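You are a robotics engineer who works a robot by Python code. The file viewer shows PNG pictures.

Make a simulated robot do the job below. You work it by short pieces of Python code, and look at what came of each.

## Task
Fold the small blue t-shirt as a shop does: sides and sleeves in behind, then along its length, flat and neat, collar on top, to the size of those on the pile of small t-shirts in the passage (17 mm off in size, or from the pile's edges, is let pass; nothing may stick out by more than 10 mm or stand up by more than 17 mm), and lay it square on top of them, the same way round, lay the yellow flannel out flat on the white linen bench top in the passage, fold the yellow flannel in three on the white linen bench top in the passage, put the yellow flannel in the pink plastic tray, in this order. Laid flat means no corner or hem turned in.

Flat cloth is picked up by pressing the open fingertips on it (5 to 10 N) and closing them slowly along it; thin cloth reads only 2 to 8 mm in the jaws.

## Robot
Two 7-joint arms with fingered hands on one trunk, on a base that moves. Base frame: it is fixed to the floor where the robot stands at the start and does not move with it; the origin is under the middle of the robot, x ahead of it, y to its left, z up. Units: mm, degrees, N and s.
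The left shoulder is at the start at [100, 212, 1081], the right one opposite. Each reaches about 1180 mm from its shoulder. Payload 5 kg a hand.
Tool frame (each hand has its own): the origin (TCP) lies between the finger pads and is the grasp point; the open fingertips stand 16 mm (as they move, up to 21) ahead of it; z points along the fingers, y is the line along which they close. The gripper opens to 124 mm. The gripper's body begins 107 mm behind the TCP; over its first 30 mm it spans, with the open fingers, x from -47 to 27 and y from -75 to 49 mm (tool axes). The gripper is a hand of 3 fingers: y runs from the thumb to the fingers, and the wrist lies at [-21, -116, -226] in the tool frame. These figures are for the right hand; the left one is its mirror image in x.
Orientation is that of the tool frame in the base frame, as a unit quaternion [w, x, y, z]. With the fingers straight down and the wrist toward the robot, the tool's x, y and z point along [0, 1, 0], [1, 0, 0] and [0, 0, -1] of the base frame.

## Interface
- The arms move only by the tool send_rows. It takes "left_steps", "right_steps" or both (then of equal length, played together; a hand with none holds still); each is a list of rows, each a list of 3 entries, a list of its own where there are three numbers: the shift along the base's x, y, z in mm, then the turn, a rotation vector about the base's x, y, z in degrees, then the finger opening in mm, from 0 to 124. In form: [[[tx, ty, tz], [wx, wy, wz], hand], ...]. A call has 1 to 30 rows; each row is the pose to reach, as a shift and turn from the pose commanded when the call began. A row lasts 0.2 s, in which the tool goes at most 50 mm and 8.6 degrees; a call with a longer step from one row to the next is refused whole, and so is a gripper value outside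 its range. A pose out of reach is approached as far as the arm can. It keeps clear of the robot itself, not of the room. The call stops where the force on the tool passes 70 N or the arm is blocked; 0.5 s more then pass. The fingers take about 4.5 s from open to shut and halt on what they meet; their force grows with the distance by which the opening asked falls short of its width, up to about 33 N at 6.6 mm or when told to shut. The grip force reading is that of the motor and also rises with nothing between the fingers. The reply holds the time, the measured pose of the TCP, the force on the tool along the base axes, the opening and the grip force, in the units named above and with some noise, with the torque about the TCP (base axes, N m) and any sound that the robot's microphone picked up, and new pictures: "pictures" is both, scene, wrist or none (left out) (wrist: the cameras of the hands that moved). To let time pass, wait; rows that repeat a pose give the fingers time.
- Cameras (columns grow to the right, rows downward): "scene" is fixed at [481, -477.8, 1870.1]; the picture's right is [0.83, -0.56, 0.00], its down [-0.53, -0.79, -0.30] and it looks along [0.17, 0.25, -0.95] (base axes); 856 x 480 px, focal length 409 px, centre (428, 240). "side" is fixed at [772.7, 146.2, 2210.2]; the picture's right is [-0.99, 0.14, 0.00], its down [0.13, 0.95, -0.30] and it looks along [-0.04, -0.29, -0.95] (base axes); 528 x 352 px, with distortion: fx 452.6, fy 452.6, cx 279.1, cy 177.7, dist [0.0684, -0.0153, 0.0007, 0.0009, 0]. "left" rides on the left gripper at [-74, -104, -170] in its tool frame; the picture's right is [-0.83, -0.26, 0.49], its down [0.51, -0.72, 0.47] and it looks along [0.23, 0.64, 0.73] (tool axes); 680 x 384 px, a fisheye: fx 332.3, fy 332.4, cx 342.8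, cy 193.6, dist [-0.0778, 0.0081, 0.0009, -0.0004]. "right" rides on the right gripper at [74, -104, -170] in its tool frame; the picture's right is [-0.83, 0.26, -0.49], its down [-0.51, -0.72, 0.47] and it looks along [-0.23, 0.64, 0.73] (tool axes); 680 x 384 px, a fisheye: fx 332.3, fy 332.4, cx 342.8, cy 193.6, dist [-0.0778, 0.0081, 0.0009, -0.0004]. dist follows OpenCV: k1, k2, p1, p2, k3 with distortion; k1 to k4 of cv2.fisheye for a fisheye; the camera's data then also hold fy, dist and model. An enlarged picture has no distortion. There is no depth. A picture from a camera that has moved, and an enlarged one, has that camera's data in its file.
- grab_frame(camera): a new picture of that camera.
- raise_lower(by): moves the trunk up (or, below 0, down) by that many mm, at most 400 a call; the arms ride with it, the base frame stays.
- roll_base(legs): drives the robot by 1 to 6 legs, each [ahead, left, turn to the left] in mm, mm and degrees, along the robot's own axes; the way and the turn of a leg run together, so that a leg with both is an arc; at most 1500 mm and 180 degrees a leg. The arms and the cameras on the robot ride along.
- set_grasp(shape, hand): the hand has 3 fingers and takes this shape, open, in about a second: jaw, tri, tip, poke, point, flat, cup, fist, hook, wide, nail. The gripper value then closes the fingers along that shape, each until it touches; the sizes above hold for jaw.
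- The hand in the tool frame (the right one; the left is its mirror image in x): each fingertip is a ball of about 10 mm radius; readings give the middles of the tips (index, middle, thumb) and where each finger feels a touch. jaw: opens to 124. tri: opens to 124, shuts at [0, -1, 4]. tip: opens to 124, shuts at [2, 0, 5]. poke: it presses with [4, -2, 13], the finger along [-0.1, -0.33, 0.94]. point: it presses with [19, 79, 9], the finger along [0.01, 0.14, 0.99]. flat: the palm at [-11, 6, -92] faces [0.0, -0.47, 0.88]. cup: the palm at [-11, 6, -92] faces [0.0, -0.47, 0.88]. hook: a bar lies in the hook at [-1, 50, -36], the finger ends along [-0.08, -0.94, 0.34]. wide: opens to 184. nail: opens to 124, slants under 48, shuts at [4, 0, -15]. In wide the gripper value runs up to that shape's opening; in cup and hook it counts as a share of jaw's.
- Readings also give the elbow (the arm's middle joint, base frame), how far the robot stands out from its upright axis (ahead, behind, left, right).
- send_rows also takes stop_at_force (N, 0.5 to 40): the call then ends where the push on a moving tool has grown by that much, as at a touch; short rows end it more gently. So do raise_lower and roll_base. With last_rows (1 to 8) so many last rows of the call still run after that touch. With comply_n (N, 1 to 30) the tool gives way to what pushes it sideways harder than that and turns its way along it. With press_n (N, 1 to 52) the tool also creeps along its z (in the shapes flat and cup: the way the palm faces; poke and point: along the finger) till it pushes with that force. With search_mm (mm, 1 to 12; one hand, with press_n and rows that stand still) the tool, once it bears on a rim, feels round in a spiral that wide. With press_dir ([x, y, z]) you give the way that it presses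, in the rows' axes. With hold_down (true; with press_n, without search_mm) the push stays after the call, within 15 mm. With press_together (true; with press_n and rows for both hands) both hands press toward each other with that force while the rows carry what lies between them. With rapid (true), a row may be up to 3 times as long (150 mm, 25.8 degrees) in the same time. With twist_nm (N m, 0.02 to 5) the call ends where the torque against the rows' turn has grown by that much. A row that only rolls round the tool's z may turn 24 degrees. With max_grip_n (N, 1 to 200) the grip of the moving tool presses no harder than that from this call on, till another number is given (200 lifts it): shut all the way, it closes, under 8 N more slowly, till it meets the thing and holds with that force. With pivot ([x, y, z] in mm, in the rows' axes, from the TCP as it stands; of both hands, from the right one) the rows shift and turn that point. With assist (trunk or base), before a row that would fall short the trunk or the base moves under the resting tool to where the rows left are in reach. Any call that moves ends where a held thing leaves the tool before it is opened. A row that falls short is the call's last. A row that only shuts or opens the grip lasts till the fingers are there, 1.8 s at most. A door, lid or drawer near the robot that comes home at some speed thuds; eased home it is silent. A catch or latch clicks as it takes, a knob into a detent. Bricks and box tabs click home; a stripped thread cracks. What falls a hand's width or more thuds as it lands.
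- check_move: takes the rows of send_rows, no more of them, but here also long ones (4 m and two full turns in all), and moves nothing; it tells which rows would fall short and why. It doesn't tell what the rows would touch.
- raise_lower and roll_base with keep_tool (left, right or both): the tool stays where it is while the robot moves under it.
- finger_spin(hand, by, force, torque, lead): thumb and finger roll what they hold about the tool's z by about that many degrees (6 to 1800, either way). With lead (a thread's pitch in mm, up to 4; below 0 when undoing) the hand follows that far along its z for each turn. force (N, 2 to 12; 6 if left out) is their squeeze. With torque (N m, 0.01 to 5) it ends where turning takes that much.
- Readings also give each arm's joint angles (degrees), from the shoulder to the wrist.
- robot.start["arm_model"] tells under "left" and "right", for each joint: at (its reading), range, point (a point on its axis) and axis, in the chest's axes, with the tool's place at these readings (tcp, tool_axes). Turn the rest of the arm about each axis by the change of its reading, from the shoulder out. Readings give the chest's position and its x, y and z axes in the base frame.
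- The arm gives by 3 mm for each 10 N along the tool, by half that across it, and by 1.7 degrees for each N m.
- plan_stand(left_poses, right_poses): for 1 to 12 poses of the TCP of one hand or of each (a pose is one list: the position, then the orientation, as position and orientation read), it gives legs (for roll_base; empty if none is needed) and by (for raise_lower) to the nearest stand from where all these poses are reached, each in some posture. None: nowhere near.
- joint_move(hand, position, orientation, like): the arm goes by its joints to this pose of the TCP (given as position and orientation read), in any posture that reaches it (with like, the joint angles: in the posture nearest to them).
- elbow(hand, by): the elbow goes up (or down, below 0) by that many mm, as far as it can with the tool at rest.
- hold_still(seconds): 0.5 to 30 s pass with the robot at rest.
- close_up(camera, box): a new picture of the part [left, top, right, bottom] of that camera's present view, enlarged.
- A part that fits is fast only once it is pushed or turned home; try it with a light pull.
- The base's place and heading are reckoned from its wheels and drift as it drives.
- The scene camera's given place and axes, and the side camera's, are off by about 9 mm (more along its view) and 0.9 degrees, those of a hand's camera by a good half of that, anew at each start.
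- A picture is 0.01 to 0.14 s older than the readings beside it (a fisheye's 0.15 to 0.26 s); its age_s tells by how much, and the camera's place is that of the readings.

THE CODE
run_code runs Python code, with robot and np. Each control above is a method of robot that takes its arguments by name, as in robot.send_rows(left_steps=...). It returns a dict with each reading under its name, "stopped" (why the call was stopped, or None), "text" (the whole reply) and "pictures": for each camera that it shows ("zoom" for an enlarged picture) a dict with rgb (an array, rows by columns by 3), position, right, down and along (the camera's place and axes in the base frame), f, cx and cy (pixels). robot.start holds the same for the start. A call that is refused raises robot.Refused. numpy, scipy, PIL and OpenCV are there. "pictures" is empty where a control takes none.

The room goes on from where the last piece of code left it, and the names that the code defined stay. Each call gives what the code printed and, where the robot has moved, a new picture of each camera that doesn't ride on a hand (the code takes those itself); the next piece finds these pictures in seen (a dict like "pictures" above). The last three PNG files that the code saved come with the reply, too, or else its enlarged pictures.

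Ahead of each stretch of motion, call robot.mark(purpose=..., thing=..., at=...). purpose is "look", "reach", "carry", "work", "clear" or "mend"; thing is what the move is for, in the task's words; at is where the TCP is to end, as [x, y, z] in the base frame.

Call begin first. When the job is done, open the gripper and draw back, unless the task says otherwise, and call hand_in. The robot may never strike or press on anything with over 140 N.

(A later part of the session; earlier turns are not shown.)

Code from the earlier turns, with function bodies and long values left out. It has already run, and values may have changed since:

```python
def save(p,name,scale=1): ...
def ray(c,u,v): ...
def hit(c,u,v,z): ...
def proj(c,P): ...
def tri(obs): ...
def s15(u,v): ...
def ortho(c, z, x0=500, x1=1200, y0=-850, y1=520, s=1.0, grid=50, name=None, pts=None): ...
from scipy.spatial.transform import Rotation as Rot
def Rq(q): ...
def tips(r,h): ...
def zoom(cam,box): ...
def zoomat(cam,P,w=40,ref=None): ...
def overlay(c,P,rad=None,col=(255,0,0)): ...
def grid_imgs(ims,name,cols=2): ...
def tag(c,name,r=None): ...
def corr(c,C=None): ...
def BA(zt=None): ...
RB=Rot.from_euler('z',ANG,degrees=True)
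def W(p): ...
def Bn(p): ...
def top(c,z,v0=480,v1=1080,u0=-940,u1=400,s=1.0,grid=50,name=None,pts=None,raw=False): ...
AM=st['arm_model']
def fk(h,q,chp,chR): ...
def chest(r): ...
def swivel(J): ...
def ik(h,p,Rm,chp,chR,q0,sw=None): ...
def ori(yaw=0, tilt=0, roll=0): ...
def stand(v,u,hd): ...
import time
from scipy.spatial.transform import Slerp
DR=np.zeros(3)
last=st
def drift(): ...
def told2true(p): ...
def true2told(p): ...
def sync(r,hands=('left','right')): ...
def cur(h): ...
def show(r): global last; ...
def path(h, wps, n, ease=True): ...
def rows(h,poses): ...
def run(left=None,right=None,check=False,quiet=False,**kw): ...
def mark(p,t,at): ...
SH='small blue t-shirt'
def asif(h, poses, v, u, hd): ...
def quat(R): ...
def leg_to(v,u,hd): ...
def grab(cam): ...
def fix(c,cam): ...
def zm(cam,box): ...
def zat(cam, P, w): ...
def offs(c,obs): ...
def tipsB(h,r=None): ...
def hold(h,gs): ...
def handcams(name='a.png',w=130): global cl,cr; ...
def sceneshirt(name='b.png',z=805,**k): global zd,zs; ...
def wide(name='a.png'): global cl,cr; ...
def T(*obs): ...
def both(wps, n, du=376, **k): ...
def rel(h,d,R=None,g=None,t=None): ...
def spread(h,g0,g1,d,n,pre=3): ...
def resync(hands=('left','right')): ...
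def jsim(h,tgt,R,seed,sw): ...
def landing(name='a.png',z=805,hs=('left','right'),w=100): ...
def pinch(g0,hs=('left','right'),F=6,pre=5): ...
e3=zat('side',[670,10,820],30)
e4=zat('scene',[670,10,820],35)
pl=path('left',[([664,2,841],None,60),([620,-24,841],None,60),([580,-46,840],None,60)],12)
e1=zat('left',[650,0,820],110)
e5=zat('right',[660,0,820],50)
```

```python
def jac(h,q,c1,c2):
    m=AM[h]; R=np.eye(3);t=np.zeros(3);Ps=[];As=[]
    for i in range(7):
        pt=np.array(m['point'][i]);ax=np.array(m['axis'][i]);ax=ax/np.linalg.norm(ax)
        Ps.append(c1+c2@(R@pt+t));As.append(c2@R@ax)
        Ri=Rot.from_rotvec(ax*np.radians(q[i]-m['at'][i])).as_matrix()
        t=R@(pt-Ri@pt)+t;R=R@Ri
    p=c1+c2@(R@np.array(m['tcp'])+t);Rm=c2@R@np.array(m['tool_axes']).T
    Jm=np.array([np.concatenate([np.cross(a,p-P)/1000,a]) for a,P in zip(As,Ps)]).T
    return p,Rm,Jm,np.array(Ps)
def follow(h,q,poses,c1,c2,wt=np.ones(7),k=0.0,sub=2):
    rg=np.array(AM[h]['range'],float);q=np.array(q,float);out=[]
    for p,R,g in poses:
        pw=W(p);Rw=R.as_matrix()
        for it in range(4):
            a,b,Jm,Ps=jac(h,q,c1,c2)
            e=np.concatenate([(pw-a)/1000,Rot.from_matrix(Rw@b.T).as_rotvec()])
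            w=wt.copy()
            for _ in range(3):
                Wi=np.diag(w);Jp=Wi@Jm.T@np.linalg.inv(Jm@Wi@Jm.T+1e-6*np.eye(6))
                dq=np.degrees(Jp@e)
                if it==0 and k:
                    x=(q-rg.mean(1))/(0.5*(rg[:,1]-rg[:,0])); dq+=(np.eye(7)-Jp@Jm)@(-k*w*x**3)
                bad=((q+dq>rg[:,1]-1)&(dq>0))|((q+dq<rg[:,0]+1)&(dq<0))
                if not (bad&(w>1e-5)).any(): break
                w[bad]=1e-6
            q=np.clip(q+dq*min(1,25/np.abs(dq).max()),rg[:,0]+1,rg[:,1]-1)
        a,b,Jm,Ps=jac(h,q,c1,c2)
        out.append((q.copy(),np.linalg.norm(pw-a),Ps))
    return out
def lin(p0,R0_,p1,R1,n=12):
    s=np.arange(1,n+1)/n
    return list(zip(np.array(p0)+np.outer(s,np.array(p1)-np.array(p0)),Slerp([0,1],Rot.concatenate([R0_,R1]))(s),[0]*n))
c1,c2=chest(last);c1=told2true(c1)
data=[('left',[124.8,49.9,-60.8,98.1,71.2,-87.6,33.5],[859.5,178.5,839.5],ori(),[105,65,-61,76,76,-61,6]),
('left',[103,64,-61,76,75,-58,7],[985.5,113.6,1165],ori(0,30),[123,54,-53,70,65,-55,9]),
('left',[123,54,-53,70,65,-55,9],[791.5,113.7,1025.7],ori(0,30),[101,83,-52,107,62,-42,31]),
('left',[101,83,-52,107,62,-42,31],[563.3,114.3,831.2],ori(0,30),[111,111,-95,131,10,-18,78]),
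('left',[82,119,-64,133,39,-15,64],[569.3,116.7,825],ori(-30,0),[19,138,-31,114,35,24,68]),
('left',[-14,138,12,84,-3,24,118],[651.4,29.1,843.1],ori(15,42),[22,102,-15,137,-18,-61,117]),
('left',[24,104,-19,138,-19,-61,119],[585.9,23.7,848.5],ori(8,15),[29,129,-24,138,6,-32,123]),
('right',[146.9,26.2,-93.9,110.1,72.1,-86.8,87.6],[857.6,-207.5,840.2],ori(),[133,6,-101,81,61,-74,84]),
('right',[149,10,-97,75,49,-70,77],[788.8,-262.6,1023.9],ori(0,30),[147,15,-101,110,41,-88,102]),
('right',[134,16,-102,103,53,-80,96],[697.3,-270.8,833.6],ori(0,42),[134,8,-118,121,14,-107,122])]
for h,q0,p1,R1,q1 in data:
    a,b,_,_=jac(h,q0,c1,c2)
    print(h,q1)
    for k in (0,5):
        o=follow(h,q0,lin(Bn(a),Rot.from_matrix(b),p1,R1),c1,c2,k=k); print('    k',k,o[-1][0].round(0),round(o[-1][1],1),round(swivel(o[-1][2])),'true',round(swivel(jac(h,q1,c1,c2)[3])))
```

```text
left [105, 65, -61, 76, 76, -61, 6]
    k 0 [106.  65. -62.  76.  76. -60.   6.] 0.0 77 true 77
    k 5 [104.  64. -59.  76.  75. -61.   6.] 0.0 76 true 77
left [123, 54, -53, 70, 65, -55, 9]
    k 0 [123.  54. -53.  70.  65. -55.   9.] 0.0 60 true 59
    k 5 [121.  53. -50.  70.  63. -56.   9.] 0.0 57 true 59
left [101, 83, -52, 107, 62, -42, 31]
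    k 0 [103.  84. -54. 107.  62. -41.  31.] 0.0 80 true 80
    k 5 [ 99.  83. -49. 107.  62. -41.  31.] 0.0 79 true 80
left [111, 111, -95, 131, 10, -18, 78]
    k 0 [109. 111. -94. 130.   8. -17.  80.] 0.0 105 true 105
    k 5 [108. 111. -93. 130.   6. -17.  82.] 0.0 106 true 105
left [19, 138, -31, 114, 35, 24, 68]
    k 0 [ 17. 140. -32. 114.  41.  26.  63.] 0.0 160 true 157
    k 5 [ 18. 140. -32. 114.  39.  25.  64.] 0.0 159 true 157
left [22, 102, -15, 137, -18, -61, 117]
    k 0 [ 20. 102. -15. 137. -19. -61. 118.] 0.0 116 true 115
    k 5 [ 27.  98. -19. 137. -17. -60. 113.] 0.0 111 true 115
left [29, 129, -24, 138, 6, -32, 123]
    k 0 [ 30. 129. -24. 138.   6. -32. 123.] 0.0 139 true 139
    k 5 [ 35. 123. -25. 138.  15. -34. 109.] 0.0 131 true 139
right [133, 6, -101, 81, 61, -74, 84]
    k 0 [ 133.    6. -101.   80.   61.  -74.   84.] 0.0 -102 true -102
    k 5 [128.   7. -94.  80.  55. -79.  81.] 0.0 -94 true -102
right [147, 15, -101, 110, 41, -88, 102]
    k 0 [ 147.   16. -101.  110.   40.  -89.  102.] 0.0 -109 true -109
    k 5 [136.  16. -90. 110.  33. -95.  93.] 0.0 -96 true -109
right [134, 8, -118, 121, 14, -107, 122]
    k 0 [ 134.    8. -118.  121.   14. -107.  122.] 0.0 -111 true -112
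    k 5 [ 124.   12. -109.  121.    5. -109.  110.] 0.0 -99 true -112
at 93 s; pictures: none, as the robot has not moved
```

```python
CH_REL=None
def chest_true(r=None):
    r=r or last; a,b=chest(r); return told2true(a),drift()[0].as_matrix()@b
def base_true():
    x,y,hd=last['robot x, y, heading']; return Bn(told2true([x,y,0])),hd+DR[2]
def chest_at(v,u,hd):
    a,b=chest_true(); p,h0=base_true(); Rz=Rot.from_euler('z',hd-h0,degrees=True).as_matrix()
    return W([v,u,0])+Rz@(a-W(p)),Rz@b
def spheres(h,q,c1,c2):
    p,Rm,_,J=jac(h,q,c1,c2); sx=1 if h=='right' else -1
    S,E,Wr=J[1],J[3],J[5]; out=[]
    for s in (0.3,0.55,0.8): out.append((S+(E-S)*s,68,'upper'))
    out.append((E,72,'elbow'))
    F0=J[4]
    out.append((F0,62,'fore0'))
    for s in (0.25,0.5): out.append((F0+(Wr-F0)*s,95,'barrel'))
    out.append((F0+(Wr-F0)*0.8,52,'fore1'))
    out.append((Wr,64,'wrist'))
    for t,rr,nm in (([-21,-75,-172],45,'cuff'),([-12,-35,-125],45,'palm'),([-8,15,-95],38,'knuck'),([0,-52,-90],26,'thumb'),([74,-104,-170],24,'cam')):
        out.append((p+Rm@(np.array(t)*[sx,1,1]),rr,nm))
    return [(Bn(a),b,c) for a,b,c in out]
def clear(sp):
    best=(1e9,'')
    for (v,u,z_),rr,nm in sp:
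        ds={'Lwall':367-u,'back':1050-v,'Rwall':np.hypot(max(0,450-v),max(0,u+913)) if (v<450 or u>-913) else u+913,'frame2':np.hypot(max(0,v+315),max(0,u+913)),
            'bench':np.hypot(max(0,495-v),max(0,z_-801,765-z_)),'pile':np.linalg.norm([max(0,510-v,v-692),max(0,-578-u,u+350),max(0,z_-840)]),'tray':np.linalg.norm([max(0,835-v,v-1020),max(0,-720-u,u+365),max(0,z_-852)])}
        for k,d in ds.items():
            if d-rr<best[0]: best=(round(d-rr),nm+'/'+k)
    return best
def armarm(a,b): return min((round(np.linalg.norm(p-q)-r1-r2),n1+'/'+n2) for p,r1,n1 in a for q,r2,n2 in b)
def simulate(stages,verbose=True):
    Q={h:np.array(last[h+'_joint angles'],float) for h in('left','right')}
    P={h:cur(h)[:2] for h in Q}; b,hd=base_true(); B=np.array([b[0],b[1],hd])
    for stg in stages:
        n=stg.get('n',10); B1=np.array(stg.get('base',B),float)
        ps={h:lin(*P[h],*stg.get(h,P[h]),n) for h in Q}
        mins={h:(1e9,'') for h in Q};aa=(1e9,'');err={h:0 for h in Q}
        for i in range(n):
            c1,c2=chest_at(*(B+(B1-B)*(i+1)/n)); sp={}
            for h in Q:
                q,e,J=follow(h,Q[h],[ps[h][i]],c1,c2)[0];Q[h]=q;err[h]=max(err[h],e)
                sp[h]=spheres(h,q,c1,c2);mins[h]=min(mins[h],clear(sp[h]))
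            aa=min(aa,armarm(sp['left'],sp['right']))
        B=B1
        for h in Q: P[h]=stg.get(h,P[h])
        if verbose:
            print(stg.get('name',''),'arm-arm',aa)
            for h in Q: print('    ',h[0],Q[h].round().astype(int),'err',round(err[h]),mins[h],'elb',sp[h][3][0].round().astype(int))
    return Q
def LA(v,u,z_,t): return ([v,u,z_],ori(-90,t))
def RBp(v,u,z_,t): return ([v,u,z_],ori(90,t))
def plan(base):
    return [dict(name='up',left=([640,-70,900],ori(0,0)),right=([610,-280,890],ori(30,0))),
    dict(name='turn',left=LA(708,-250,880,0),right=RBp(600,-268,870,0),n=16),
    dict(name='base',base=base),
    dict(name='hem',left=LA(708,-268,820,0),right=RBp(600,-268,820,0)),
    dict(name='lift',left=LA(708,-240,1010,15),right=RBp(600,-240,1010,-15)),
    dict(name='over',left=LA(708,-20,850,35),right=RBp(600,-20,850,-30)),
    dict(name='pick',left=LA(722,-20,825,7),right=RBp(598,-20,825,-7)),
    dict(name='hang',left=LA(700,-200,1070,0),right=RBp(576,-200,1070,0)),
    dict(name='hang2',left=LA(662,-340,1070,-10),right=RBp(538,-340,1070,10)),
    dict(name='place',left=LA(662,-545,870,-30),right=RBp(538,-545,870,30))]
for b in ([10,-300,7.2],[10,-230,0]):
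    print('BASE',b);simulate(plan(b))
```

```text
BASE [10, -300, 7.2]
up arm-arm (42, 'cam/cam')
     l [ 20 129   5 129  70 -33  69] err 0 (97, 'knuck/bench') elb [ 206  151 1360]
     r [136  25 -95 124  61 -74  78] err 0 (46, 'elbow/Rwall') elb [ 571 -795 1154]
turn arm-arm (23, 'knuck/knuck')
     l [-26 131  55 102 139 -52 -63] err 0 (121, 'elbow/Lwall') elb [ 392  131 1219]
     r [131  28 -93 113  95 -51  -3] err 0 (11, 'elbow/Rwall') elb [ 566 -823 1110]
base arm-arm (30, 'knuck/palm')
     l [-25 140  55 105 138 -42 -52] err 0 (103, 'elbow/Lwall') elb [ 464  192 1247]
     r [129  42 -91 120 101 -53 -16] err 0 (19, 'elbow/Rwall') elb [ 491 -807 1099]
hem arm-arm (27, 'knuck/palm')
     l [-30 143  53 105 136 -37 -52] err 0 (65, 'knuck/pile') elb [ 488  174 1223]
     r [126  42 -94 120  97 -50 -16] err 0 (34, 'elbow/Rwall') elb [ 492 -807 1075]
lift arm-arm (27, 'knuck/palm')
     l [-25 131  67 103 150 -49 -58] err 0 (48, 'elbow/Lwall') elb [ 421  247 1230]
     r [144  30 -88 111 111 -73  -9] err 0 (41, 'elbow/Rwall') elb [ 523 -723 1213]
over arm-arm (27, 'knuck/palm')
     l [-59 111  84  92 163 -64 -94] err 0 (-49, 'elbow/Lwall') elb [ 318  344 1057]
     r [ 138   -4 -100   87  103  -73   -1] err 0 (86, 'knuck/bench') elb [ 578 -443 1173]
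pick arm-arm (30, 'knuck/palm')
     l [-46 116  75  97 134 -62 -72] err 0 (-48, 'elbow/Lwall') elb [ 355  325 1101]
     r [132   8 -97 100  93 -53   1] err 0 (78, 'knuck/bench') elb [ 590 -546 1118]
hang arm-arm (42, 'knuck/palm')
     l [-26 132  79 100 133 -68 -41] err 0 (-26, 'elbow/Lwall') elb [ 426  240 1234]
     r [143  33 -81 113 114 -64  -7] err 0 (99, 'elbow/Rwall') elb [ 516 -742 1203]
hang2 arm-arm (42, 'knuck/palm')
     l [-32 146  90 103 120 -72 -20] err 14 (63, 'elbow/Lwall') elb [ 500  148 1236]
     r [136  55 -74 125 123 -61 -18] err 0 (-24, 'elbow/Rwall') elb [ 407 -887 1139]
place arm-arm (40, 'knuck/knuck')
     l [-43 146  84 114  98 -75  -5] err 261 (78, 'knuck/pile') elb [ 524  148 1153]
     r [104  85 -76 121 150 -54 -81] err 0 (-27, 'barrel/Rwall') elb [ 184 -987 1060]
BASE [10, -230, 0]
up arm-arm (42, 'cam/cam')
     l [ 20 129   5 129  70 -33  69] err 0 (97, 'knuck/bench') elb [ 206  151 1360]
     r [136  25 -95 124  61 -74  78] err 0 (46, 'elbow/Rwall') elb [ 571 -795 1154]
turn arm-arm (23, 'knuck/knuck')
     l [-26 131  55 102 139 -52 -63] err 0 (121, 'elbow/Lwall') elb [ 392  131 1219]
     r [131  28 -93 113  95 -51  -3] err 0 (11, 'elbow/Rwall') elb [ 566 -823 1110]
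base arm-arm (30, 'knuck/palm')
     l [-22 139  51 108 136 -38 -45] err 0 (78, 'elbow/Lwall') elb [ 507  217 1259]
     r [128  41 -90 117 106 -56 -25] err 0 (19, 'elbow/Rwall') elb [ 433 -785 1091]
hem arm-arm (27, 'knuck/palm')
     l [-27 141  50 107 133 -32 -45] err 0 (65, 'knuck/pile') elb [ 531  195 1237]
     r [125  40 -92 117 102 -53 -26] err 0 (50, 'thumb/pile') elb [ 433 -784 1067]
lift arm-arm (27, 'knuck/palm')
     l [-22 128  63 107 146 -43 -51] err 0 (12, 'elbow/Lwall') elb [ 464  283 1236]
     r [143  29 -87 110 114 -74 -16] err 0 (63, 'elbow/Rwall') elb [ 472 -708 1208]
over arm-arm (27, 'knuck/palm')
     l [-61 104  86 100 162 -57 -92] err 0 (-105, 'elbow/Lwall') elb [ 342  400 1057]
     r [ 139   -5 -100   91  103  -72   -4] err 0 (86, 'knuck/bench') elb [ 555 -439 1177]
pick arm-arm (30, 'knuck/palm')
     l [-49 109  79 104 129 -58 -64] err 0 (-104, 'elbow/Lwall') elb [ 385  377 1088]
     r [131   8 -97 102  95 -53  -5] err 0 (78, 'knuck/bench') elb [ 556 -543 1114]
hang arm-arm (42, 'knuck/palm')
     l [-29 129  84 104 127 -67 -32] err 0 (-78, 'elbow/Lwall') elb [ 479  277 1212]
     r [141  32 -79 112 118 -66 -14] err 0 (103, 'knuck/bench') elb [ 464 -726 1194]
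hang2 arm-arm (42, 'knuck/palm')
     l [-34 145  93 102 114 -74 -11] err 16 (28, 'elbow/Lwall') elb [ 555  163 1217]
     r [133  53 -72 122 127 -65 -27] err 0 (39, 'elbow/Rwall') elb [ 346 -854 1129]
place arm-arm (44, 'knuck/knuck')
     l [-44 146  84 110  97 -76  -1] err 254 (75, 'knuck/pile') elb [ 577  150 1148]
     r [102  78 -72 113 149 -64 -82] err 0 (-5, 'barrel/Rwall') elb [ 151 -928 1037]
at 93 s; pictures: none, as the robot has not moved
```

```python
_PRE={}
for h in AM:
    m=AM[h];ax=np.array(m['axis'],float);ax/=np.linalg.norm(ax,axis=1)[:,None]
    K=np.array([[[0,-a[2],a[1]],[a[2],0,-a[0]],[-a[1],a[0],0]] for a in ax])
    _PRE[h]=(np.array(m['point'],float),ax,K,K@K,np.array(m['at']),np.array(m['tcp']),np.array(m['tool_axes']).T)
def jac(h,q,c1,c2):
    pts,ax,K,K2,at,tcp,ta=_PRE[h]; d=np.radians(np.asarray(q)-at)
    Rs=np.eye(3)+np.sin(d)[:,None,None]*K+(1-np.cos(d))[:,None,None]*K2
    R=c2;t=c1;Ps=np.empty((7,3));As=np.empty((7,3))
    for i in range(7):
        Ps[i]=R@pts[i]+t;As[i]=R@ax[i];R=R@Rs[i];t=Ps[i]-R@pts[i]
    p=R@tcp+t
    return p,R@ta,np.vstack([np.cross(As,p-Ps).T/1000,As.T]),Ps
RBm=RB.as_matrix()
def W(p): return np.array(p,float)@RBm.T
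def Bn(p): return np.array(p,float)@RBm
def evalplan(stages,Q0=None,verbose=False):
    Q={h:np.array((Q0 or {}).get(h,last[h+'_joint angles']),float) for h in('left','right')}
    c1,c2=chest_true();P={}
    for h in Q:
        a,b,_,_=jac(h,Q[h],c1,c2);P[h]=(Bn(a),Rot.from_matrix(b))
    b,hd=base_true(); B=np.array([b[0],b[1],hd]);worst=(1e9,'');E=0
    for stg in stages:
        n=stg.get('n',6); B1=np.array(stg.get('base',B),float)
        ps={h:lin(*P[h],*stg.get(h,P[h]),n) for h in Q}
        mins={h:(1e9,'') for h in Q};err={h:0 for h in Q};sp={};aa=(1e9,'')
        for i in range(n):
            if i==0 or 'base' in stg: c1,c2=chest_at(*(B+(B1-B)*(i+1)/n))
            for h in Q:
                q,e,J=follow(h,Q[h],[ps[h][i]],c1,c2)[0];Q[h]=q;err[h]=max(err[h],e)
                sp[h]=spheres(h,q,c1,c2);mins[h]=min(mins[h],clear(sp[h]))
            if verbose: aa=min(aa,armarm(sp['left'],sp['right']))
        B=B1
        for h in Q:
            P[h]=stg.get(h,P[h]);worst=min(worst,(mins[h][0],stg.get('name','')+' '+h+' '+mins[h][1]));E=max(E,err[h])
        if verbose:
            print(stg.get('name',''),'arm-arm',aa)
            for h in Q: print('    ',h[0],Q[h].round().astype(int),'err',round(err[h]),mins[h],'elb',sp[h][3][0].round().astype(int))
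    return worst,round(E),Q
def plan(b1,b2,uc=-30,t1=25,t2=25):
    return [dict(name='up',left=([640,-70,900],ori(0,0)),right=([610,-270,890],ori(30,0)),n=4),
    dict(name='turn',left=LA(708,-250,880,0),right=RBp(600,-262,870,0),n=8),
    dict(name='base',base=b1),
    dict(name='hem',left=LA(708,-268,820,0),right=RBp(600,-268,820,0),n=2),
    dict(name='lift',left=LA(708,-240,1010,10),right=RBp(600,-240,1010,-10)),
    dict(name='over',left=LA(708,uc,850,t1),right=RBp(600,uc,850,-t1)),
    dict(name='pick',left=LA(722,uc,825,7),right=RBp(598,uc,825,-7),n=3),
    dict(name='hang',left=LA(680,-230,1070,0),right=RBp(556,-230,1070,0)),
    dict(name='base2',base=b2),
    dict(name='hang2',left=LA(662,-340,1070,-10),right=RBp(538,-340,1070,10),n=4),
    dict(name='place',left=LA(662,-545,870,-t2),right=RBp(538,-545,870,t2))]
t0=time.time()
for b1 in ([10,-440,10],[10,-380,0],[10,-380,-15]):
    for b2 in ([10,-250,-25],[10,-330,-25],[10,-330,-35],[10,-400,-35]):
        print(b1,b2,evalplan(plan(b1,b2))[:2])
print(time.time()-t0)
```

```text
[10, -440, 10] [10, -250, -25] ((8, 'place right barrel/Rwall'), 0)
[10, -440, 10] [10, -330, -25] ((-18, 'place right barrel/Rwall'), 0)
[10, -440, 10] [10, -330, -35] ((-5, 'place right barrel/Rwall'), 0)
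[10, -440, 10] [10, -400, -35] ((-40, 'place right barrel/Rwall'), 3)
[10, -380, 0] [10, -250, -25] ((8, 'place right barrel/Rwall'), 0)
[10, -380, 0] [10, -330, -25] ((-18, 'place right barrel/Rwall'), 0)
[10, -380, 0] [10, -330, -35] ((-5, 'place right barrel/Rwall'), 0)
[10, -380, 0] [10, -400, -35] ((-40, 'place right barrel/Rwall'), 0)
[10, -380, -15] [10, -250, -25] ((14, 'place right barrel/Rwall'), 107)
[10, -380, -15] [10, -330, -25] ((-13, 'place right barrel/Rwall'), 107)
[10, -380, -15] [10, -330, -35] ((0, 'place right barrel/Rwall'), 107)
[10, -380, -15] [10, -400, -35] ((-35, 'place right barrel/Rwall'), 107)
1.313868522644043
at 93 s; pictures: none, as the robot has not moved
```

```python
print(last['clock'],base_true(),cur('left')[0],cur('right')[0])
b0=list(base_true()[0][:2])+[base_true()[1]]
for b2 in ([10,-200,-20],[10,-200,-30],[10,-240,-35],[10,-160,-25],[10,-160,-35],[10,-200,-40]):
    print(b2,evalplan(plan(b0,b2))[:2])
evalplan(plan(b0,[10,-200,-30]),verbose=True)[:2]
```

```text
93.4 (array([   7.77231332, -439.54003361,    0.        ]), np.float64(10.0)) [580.52218571 -45.92082209 840.        ] [ 634.54885391 -266.12856292  838.6       ]
[10, -200, -20] ((17, 'base2 left elbow/Lwall'), 60)
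[10, -200, -30] ((18, 'turn right elbow/Rwall'), 0)
[10, -240, -35] ((18, 'turn right elbow/Rwall'), 0)
[10, -160, -25] ((7, 'base2 left elbow/Lwall'), 39)
[10, -160, -35] ((18, 'turn right elbow/Rwall'), 0)
[10, -200, -40] ((18, 'turn right elbow/Rwall'), 0)
up arm-arm (44, 'cam/cam')
     l [ 19 129   5 129  70 -33  69] err 0 (107, 'knuck/bench') elb [ 205  152 1358]
     r [136  24 -95 123  61 -75  79] err 0 (57, 'elbow/Rwall') elb [ 575 -784 1154]
turn arm-arm (21, 'knuck/knuck')
     l [-26 131  55 102 139 -52 -63] err 0 (123, 'elbow/Lwall') elb [ 392  130 1219]
     r [131  28 -93 113  95 -50  -3] err 0 (18, 'elbow/Rwall') elb [ 568 -817 1114]
base arm-arm (28, 'knuck/palm')
     l [-26 131  55 102 139 -52 -63] err 0 (123, 'knuck/pile') elb [ 392  130 1219]
     r [131  28 -93 113  95 -50  -3] err 0 (24, 'elbow/Rwall') elb [ 568 -817 1114]
hem arm-arm (27, 'knuck/palm')
     l [-30 133  54 102 138 -46 -64] err 0 (65, 'knuck/pile') elb [ 414  119 1198]
     r [128  28 -96 113  91 -48  -3] err 0 (19, 'elbow/Rwall') elb [ 568 -822 1088]
lift arm-arm (27, 'knuck/palm')
     l [-22 127  63  98 150 -61 -65] err 0 (95, 'knuck/pile') elb [ 357  153 1229]
     r [143  20 -88 104 108 -67  -3] err 0 (29, 'elbow/Rwall') elb [ 569 -753 1214]
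over arm-arm (27, 'knuck/palm')
     l [-42 114  64  81 162 -75 -98] err 0 (63, 'barrel/Lwall') elb [ 301  211 1111]
     r [137 -14 -99  72 104 -70  -3] err 0 (91, 'knuck/bench') elb [ 563 -476 1155]
pick arm-arm (32, 'knuck/palm')
     l [-36 117  59  85 146 -69 -89] err 0 (74, 'barrel/Lwall') elb [ 321  198 1139]
     r [132  -4 -98  85  96 -52   1] err 0 (78, 'knuck/bench') elb [ 590 -556 1121]
hang arm-arm (42, 'knuck/palm')
     l [-14 128  63 100 144 -68 -56] err 0 (99, 'elbow/Lwall') elb [ 342  143 1272]
     r [145  23 -83 110 110 -60   2] err 0 (58, 'elbow/Rwall') elb [ 557 -783 1228]
base2 arm-arm (42, 'knuck/palm')
     l [ 10  93  54 119 118 -77 -17] err 0 (36, 'elbow/Lwall') elb [ 542  259 1118]
     r [138   3 -76  98 122 -70 -30] err 0 (61, 'elbow/Rwall') elb [ 342 -706 1189]
hang2 arm-arm (42, 'knuck/palm')
     l [  4 114  52 117 120 -69  -9] err 0 (54, 'elbow/Lwall') elb [ 585  163 1253]
     r [130  16 -71 103 127 -71 -38] err 0 (137, 'elbow/Rwall') elb [ 272 -796 1123]
place arm-arm (42, 'knuck/palm')
     l [-29 142  62 101 106 -62   4] err 0 (74, 'knuck/pile') elb [ 675 -106 1232]
     r [107  33 -69  95 132 -78 -71] err 0 (27, 'barrel/Rwall') elb [ 138 -859  950]
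at 93 s; pictures: none, as the robot has not moved
```

```python
pl=path('left',[([620,-60,885],ori(10,-4),45,1),([690,-170,900],ori(-45,0),32,2.4),([708,-268,845],ori(-90,-3),30,4)],24)
pr=path('right',[([620,-268,865],ori(18,5),30,1),([598,-268,872],ori(58,2),30,2.4),([598,-268,845],ori(90,2),30,4)],24)
def simpath(pl,pr):
    c1,c2=chest_true();o={}
    for h,ps in(('left',pl),('right',pr)):
        ps=ps or [cur(h)]*len(pl or pr)
        f=follow(h,last[h+'_joint angles'],ps,c1,c2);o[h]=[spheres(h,x[0],c1,c2) for x in f]
        print(h,f[-1][0].round().astype(int),'err',round(max(x[1] for x in f)),min(clear(s) for s in o[h]),'elb',o[h][-1][3][0].round())
    print('arm-arm',min(armarm(a,b) for a,b in zip(o['left'],o['right'])))
simpath(pl,pr);run(left=pl,right=pr,check=True)
```

```text
left [-28 134  55 103 135 -49 -60] err 0 (81, 'knuck/pile') elb [ 413.  115. 1212.]
right [132  29 -97 114  94 -45  -4] err 0 (9, 'elbow/Rwall') elb [ 564. -829. 1114.]
arm-arm (29, 'knuck/palm')
every row is in reach
left fingertips at the last pose, as now bent (base frame): [[737.0, -217.0, 838.0], [762.0, -214.0, 838.0], [736.0, -138.0, 843.0]]
right fingertips at the last pose, as now bent (base frame): [[622.0, -168.0, 841.0], [644.0, -165.0, 841.0], [636.0, -217.0, 840.0]]
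at 93 s; pictures: scene, side
```

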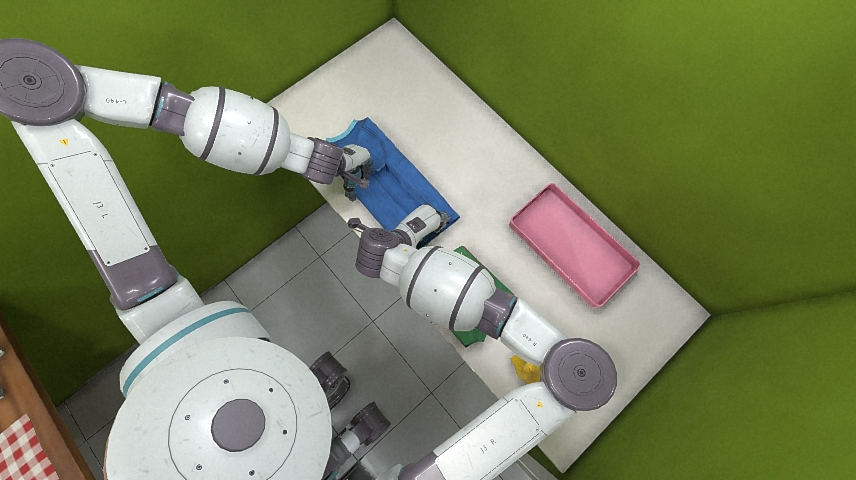

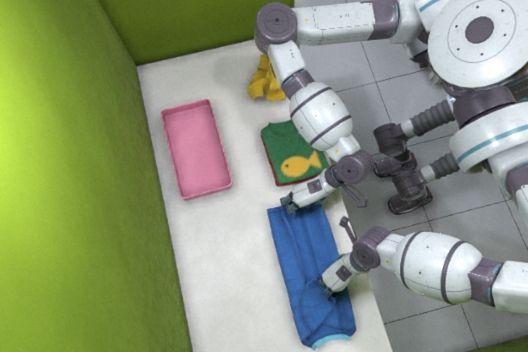

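```python
pr=path('right',[([620,-266,865],ori(18,5),30,1),([600,-264,872],ori(52,0),30,2.4),([597,-268,845],ori(76,1),30,4)],24)
simpath(pl,pr)
mark('reach',SH,[708,-270,818])
r=run(left=pl,right=pr);resync()
landing(z=810)
sceneshirt(v1=820,u0=-330,u1=200,s=1.4,z=808)
```

```text
left [-28 134  55 103 135 -49 -60] err 0 (81, 'knuck/pile') elb [ 413.  115. 1212.]
right [133  29 -98 118  79 -47  21] err 0 (13, 'elbow/Rwall') elb [ 563. -828. 1122.]
arm-arm (32, 'knuck/knuck')
t 98.6 stopped None
  left [ 707.4 -267.6  844.3] F [-0.  -0.1  0.5] w 32.1 g 0.0 elb [ 414.  115. 1211.] sw 113 [-29 134  56 102 134 -50 -59]
  right [ 596.8 -268.2  844.8] F [-0.4 -0.  -0.4] w 28.7 g 0.0 elb [ 563. -828. 1123.] sw -97 [132  29 -98 118  79 -47  22]
   {"left joints allow a turn about the tool's z of": [80.0, -40.0], "right joints allow a turn about the tool's z of": [140.0, -90.0]}
at 99 s; pictures: scene, side, a.png, b.png
```

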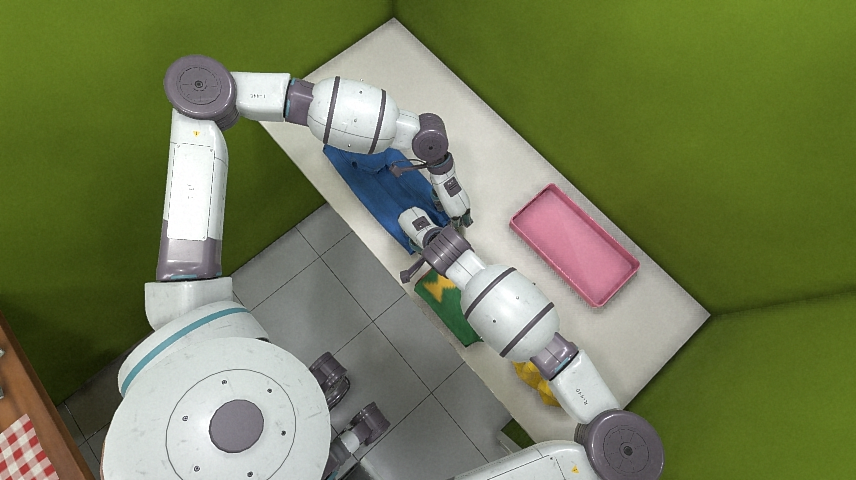

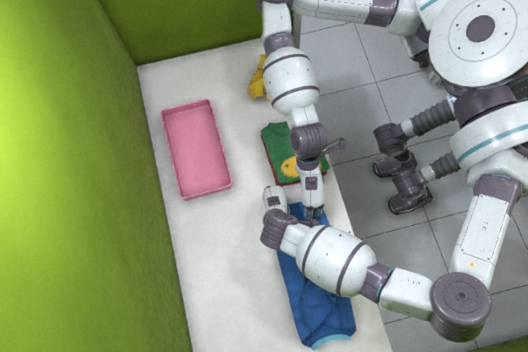

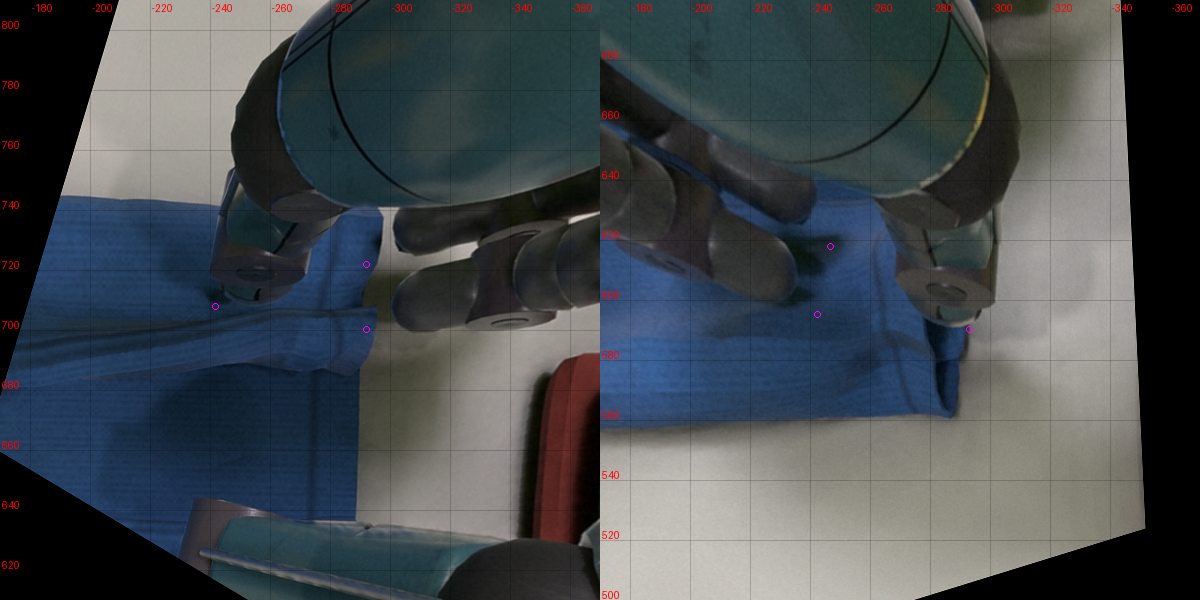

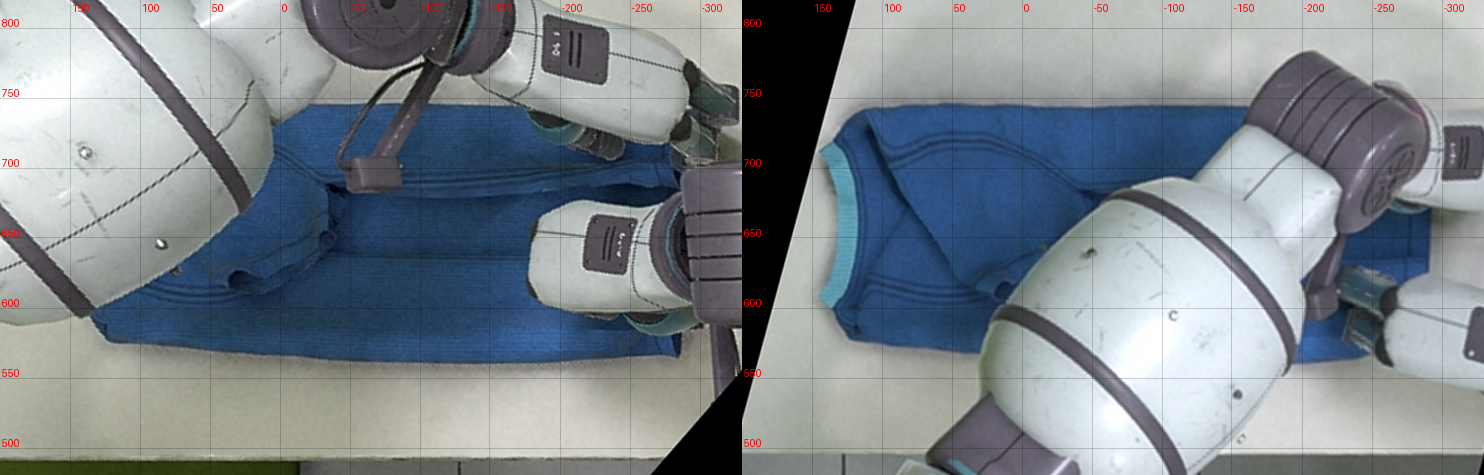

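```python
r=run(left=path('left',[([711,-271,823],None,36)],4),right=path('right',[([596,-270,821],None,36)],4),quiet=True)
mark('work',SH,[711,-271,818])
r=pinch(36,F=8)
handcams()
```

```text
t 105.2 stopped None
  left [ 709.  -271.6  818.6] F [-4.5  0.4 10.8] w 5.5 g 33.3 elb [ 423.  112. 1197.] sw 114 [-31 134  55 102 134 -48 -60]
  right [ 596.2 -268.8  815.4] F [3.2 0.9 7.6] w 5.7 g 32.8 elb [ 565. -828. 1104.] sw -97 [ 130   29 -100  118   75  -45   23]
   {'left_mean force': [-0.95, 0.15, 7.0], 'left_touch': [[-7.1, 14.1, 16.6], None, None], 'right_mean force': [0.71, 0.09, 7.02], "left joints allow a turn about the tool's z of": [70.0, -40.0], "right joints allow a turn about the tool's z of": [140.0, -90.0]}
at 105 s; pictures: scene, side, a.png
```

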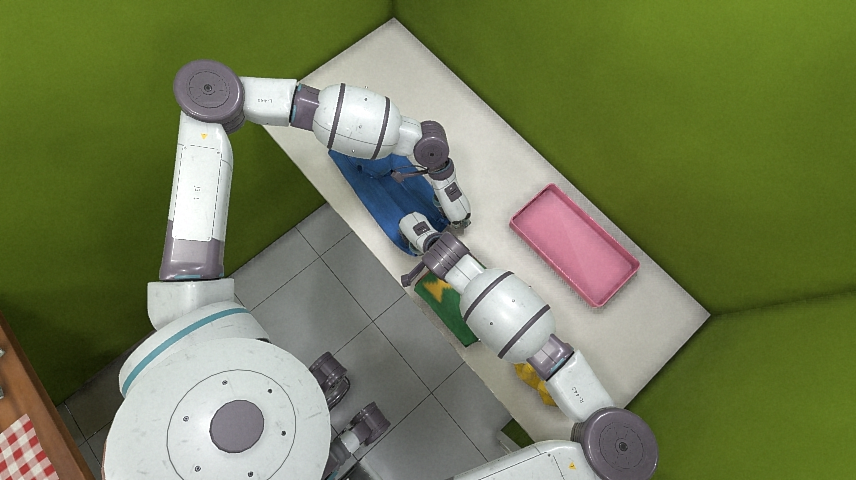

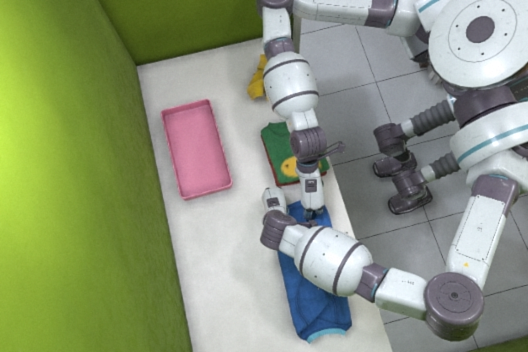

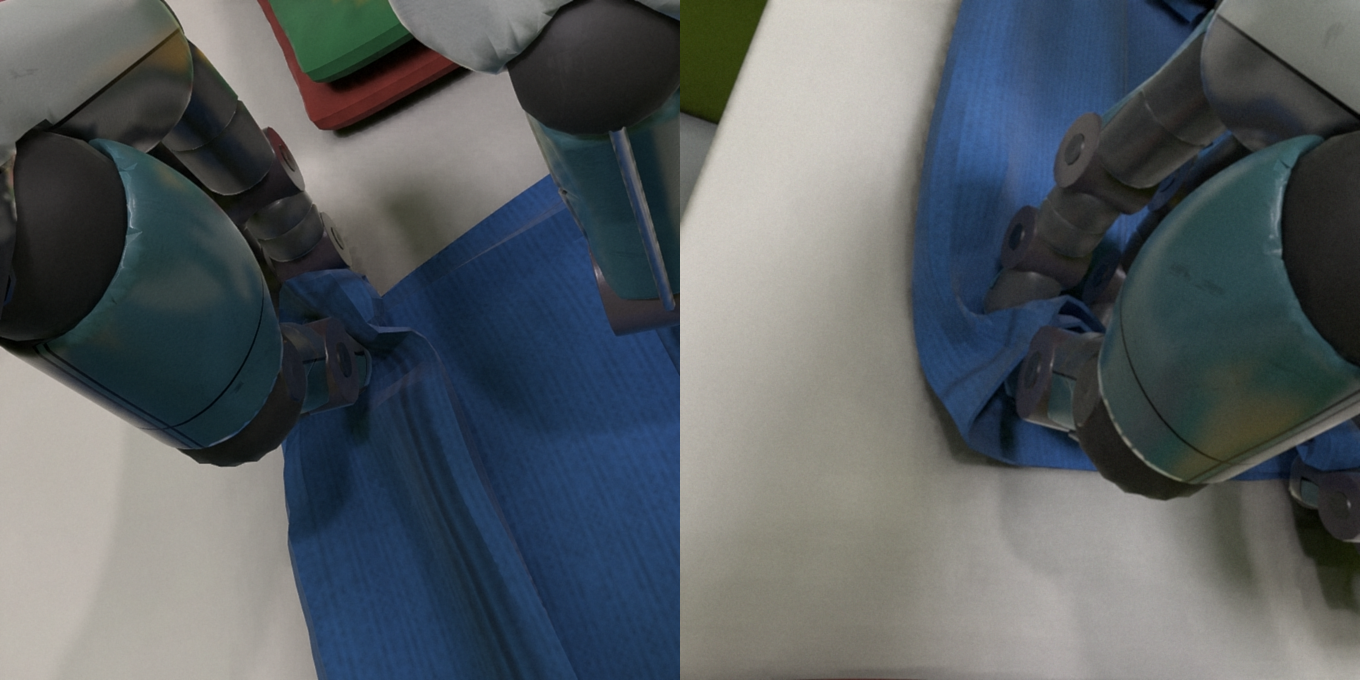

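```python
pl=path('left',[([710,-272,875],ori(-90,0),0)],5);pr=path('right',[([596,-270,873],ori(78,-3),0)],5)
mark('work',SH,[710,-272,1020])
r=run(left=pl,right=pr);resync()
handcams(w=170)
e6=zat('scene',[650,-270,840],50);save(e6,'b.png')
```

```text
t 106.9 stopped None
  left [ 712.3 -271.1  875.1] F [-0.4 -0.2  0.4] w 1.7 g 32.8 elb [ 406.  123. 1209.] sw 111 [-29 132  58 102 137 -51 -60]
  right [ 596.1 -271.1  872.9] F [-0.  -0.2 -0.9] w 3.2 g 32.8 elb [ 564. -816. 1148.] sw -98 [136  28 -97 116  88 -51  16]
   {"left joints allow a turn about the tool's z of": [80.0, -40.0], "right joints allow a turn about the tool's z of": [160.0, -90.0]}
at 107 s; pictures: scene, side, a.png, b.png
```

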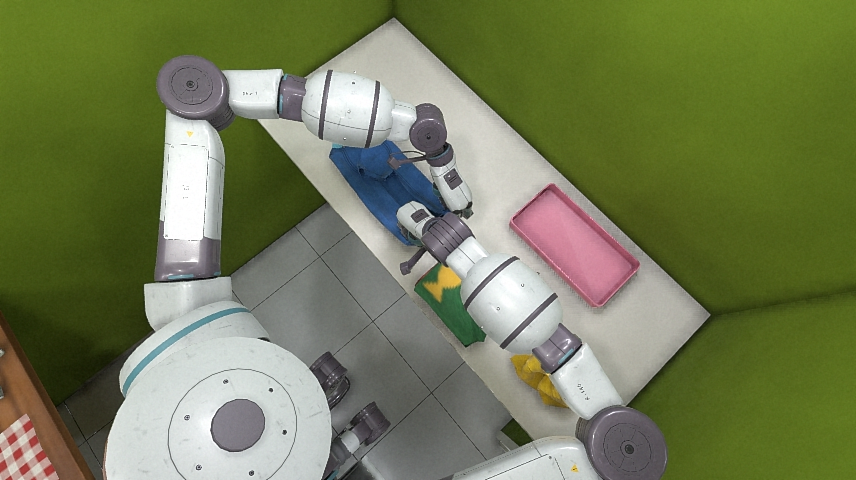

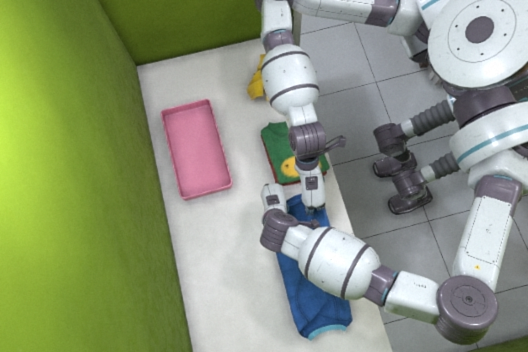

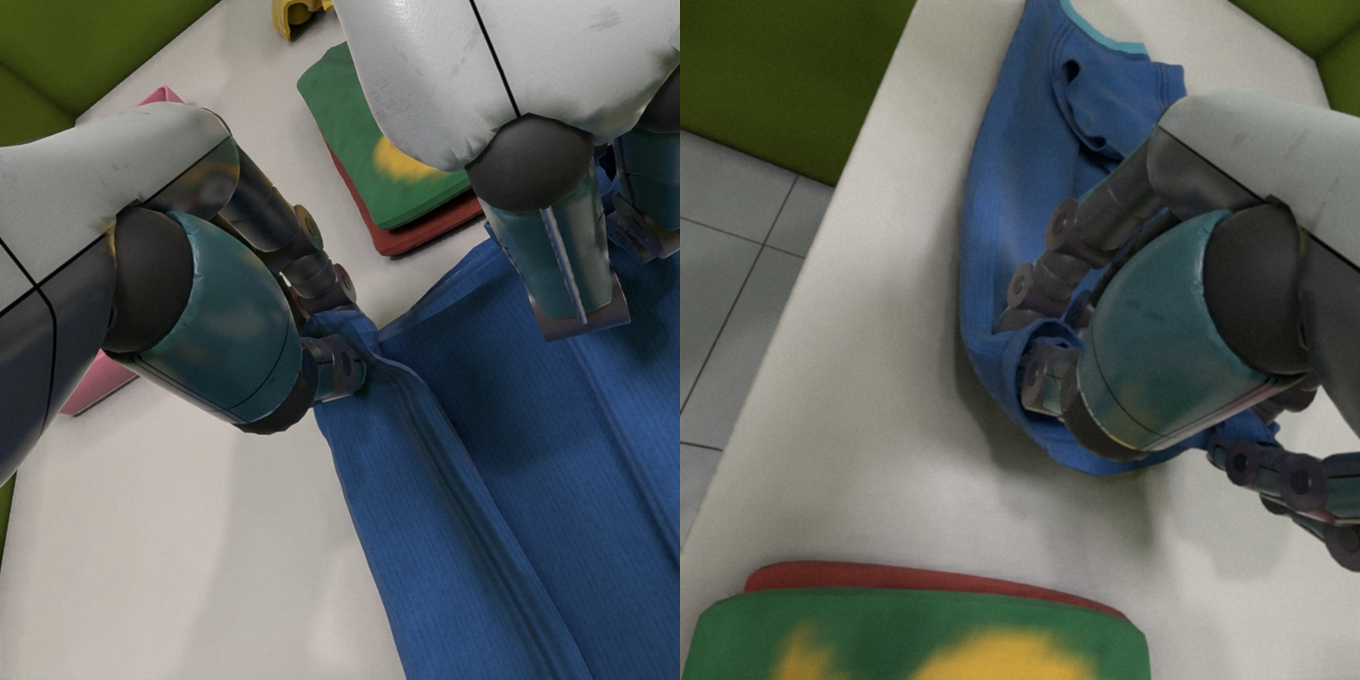

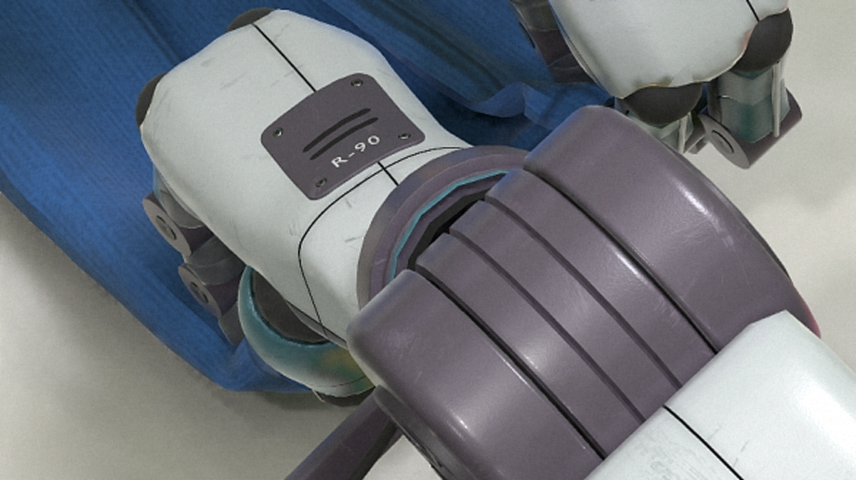

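```python
mark('mend',SH,[720,-280,840])
pl=path('left',[([712,-276,826],ori(-90,-3),0,3),([712,-280,826],None,24,7),([716,-284,852],ori(-90,-6),40,11)],12,ease=False)
pr=path('right',[([594,-276,824],ori(76,0),0,3),([594,-280,824],None,24,7),([588,-278,852],ori(70,4),40,11)],12,ease=False)
simpath(pl,pr)
r=run(left=pl,right=pr);resync()
landing(z=808)
sceneshirt(v1=820,u0=-330,u1=200,s=1.4,z=808)
handcams('c.png',w=170)
```

```text
left [-28 137  55 102 133 -50 -56] err 0 (60, 'knuck/pile') elb [ 429.   95. 1224.]
right [132  32 -98 123  70 -47  33] err 0 (-8, 'elbow/Rwall') elb [ 555. -849. 1120.]
arm-arm (40, 'palm/knuck')
t 110.3 stopped None
  left [ 715.5 -283.7  852.4] F [-0.2 -0.1  0.4] w 39.9 g 0.0 elb [ 429.   96. 1223.] sw 114 [-28 137  56 102 132 -50 -56]
  right [ 588.1 -278.3  852.9] F [-0.4 -0.3 -0.4] w 37.6 g 0.0 elb [ 554. -849. 1117.] sw -96 [132  32 -97 123  72 -47  32]
   {"left joints allow a turn about the tool's z of": [60.0, -40.0], "right joints allow a turn about the tool's z of": [160.0, -100.0]}
at 110 s; pictures: scene, side, a.png, b.png, c.png
```

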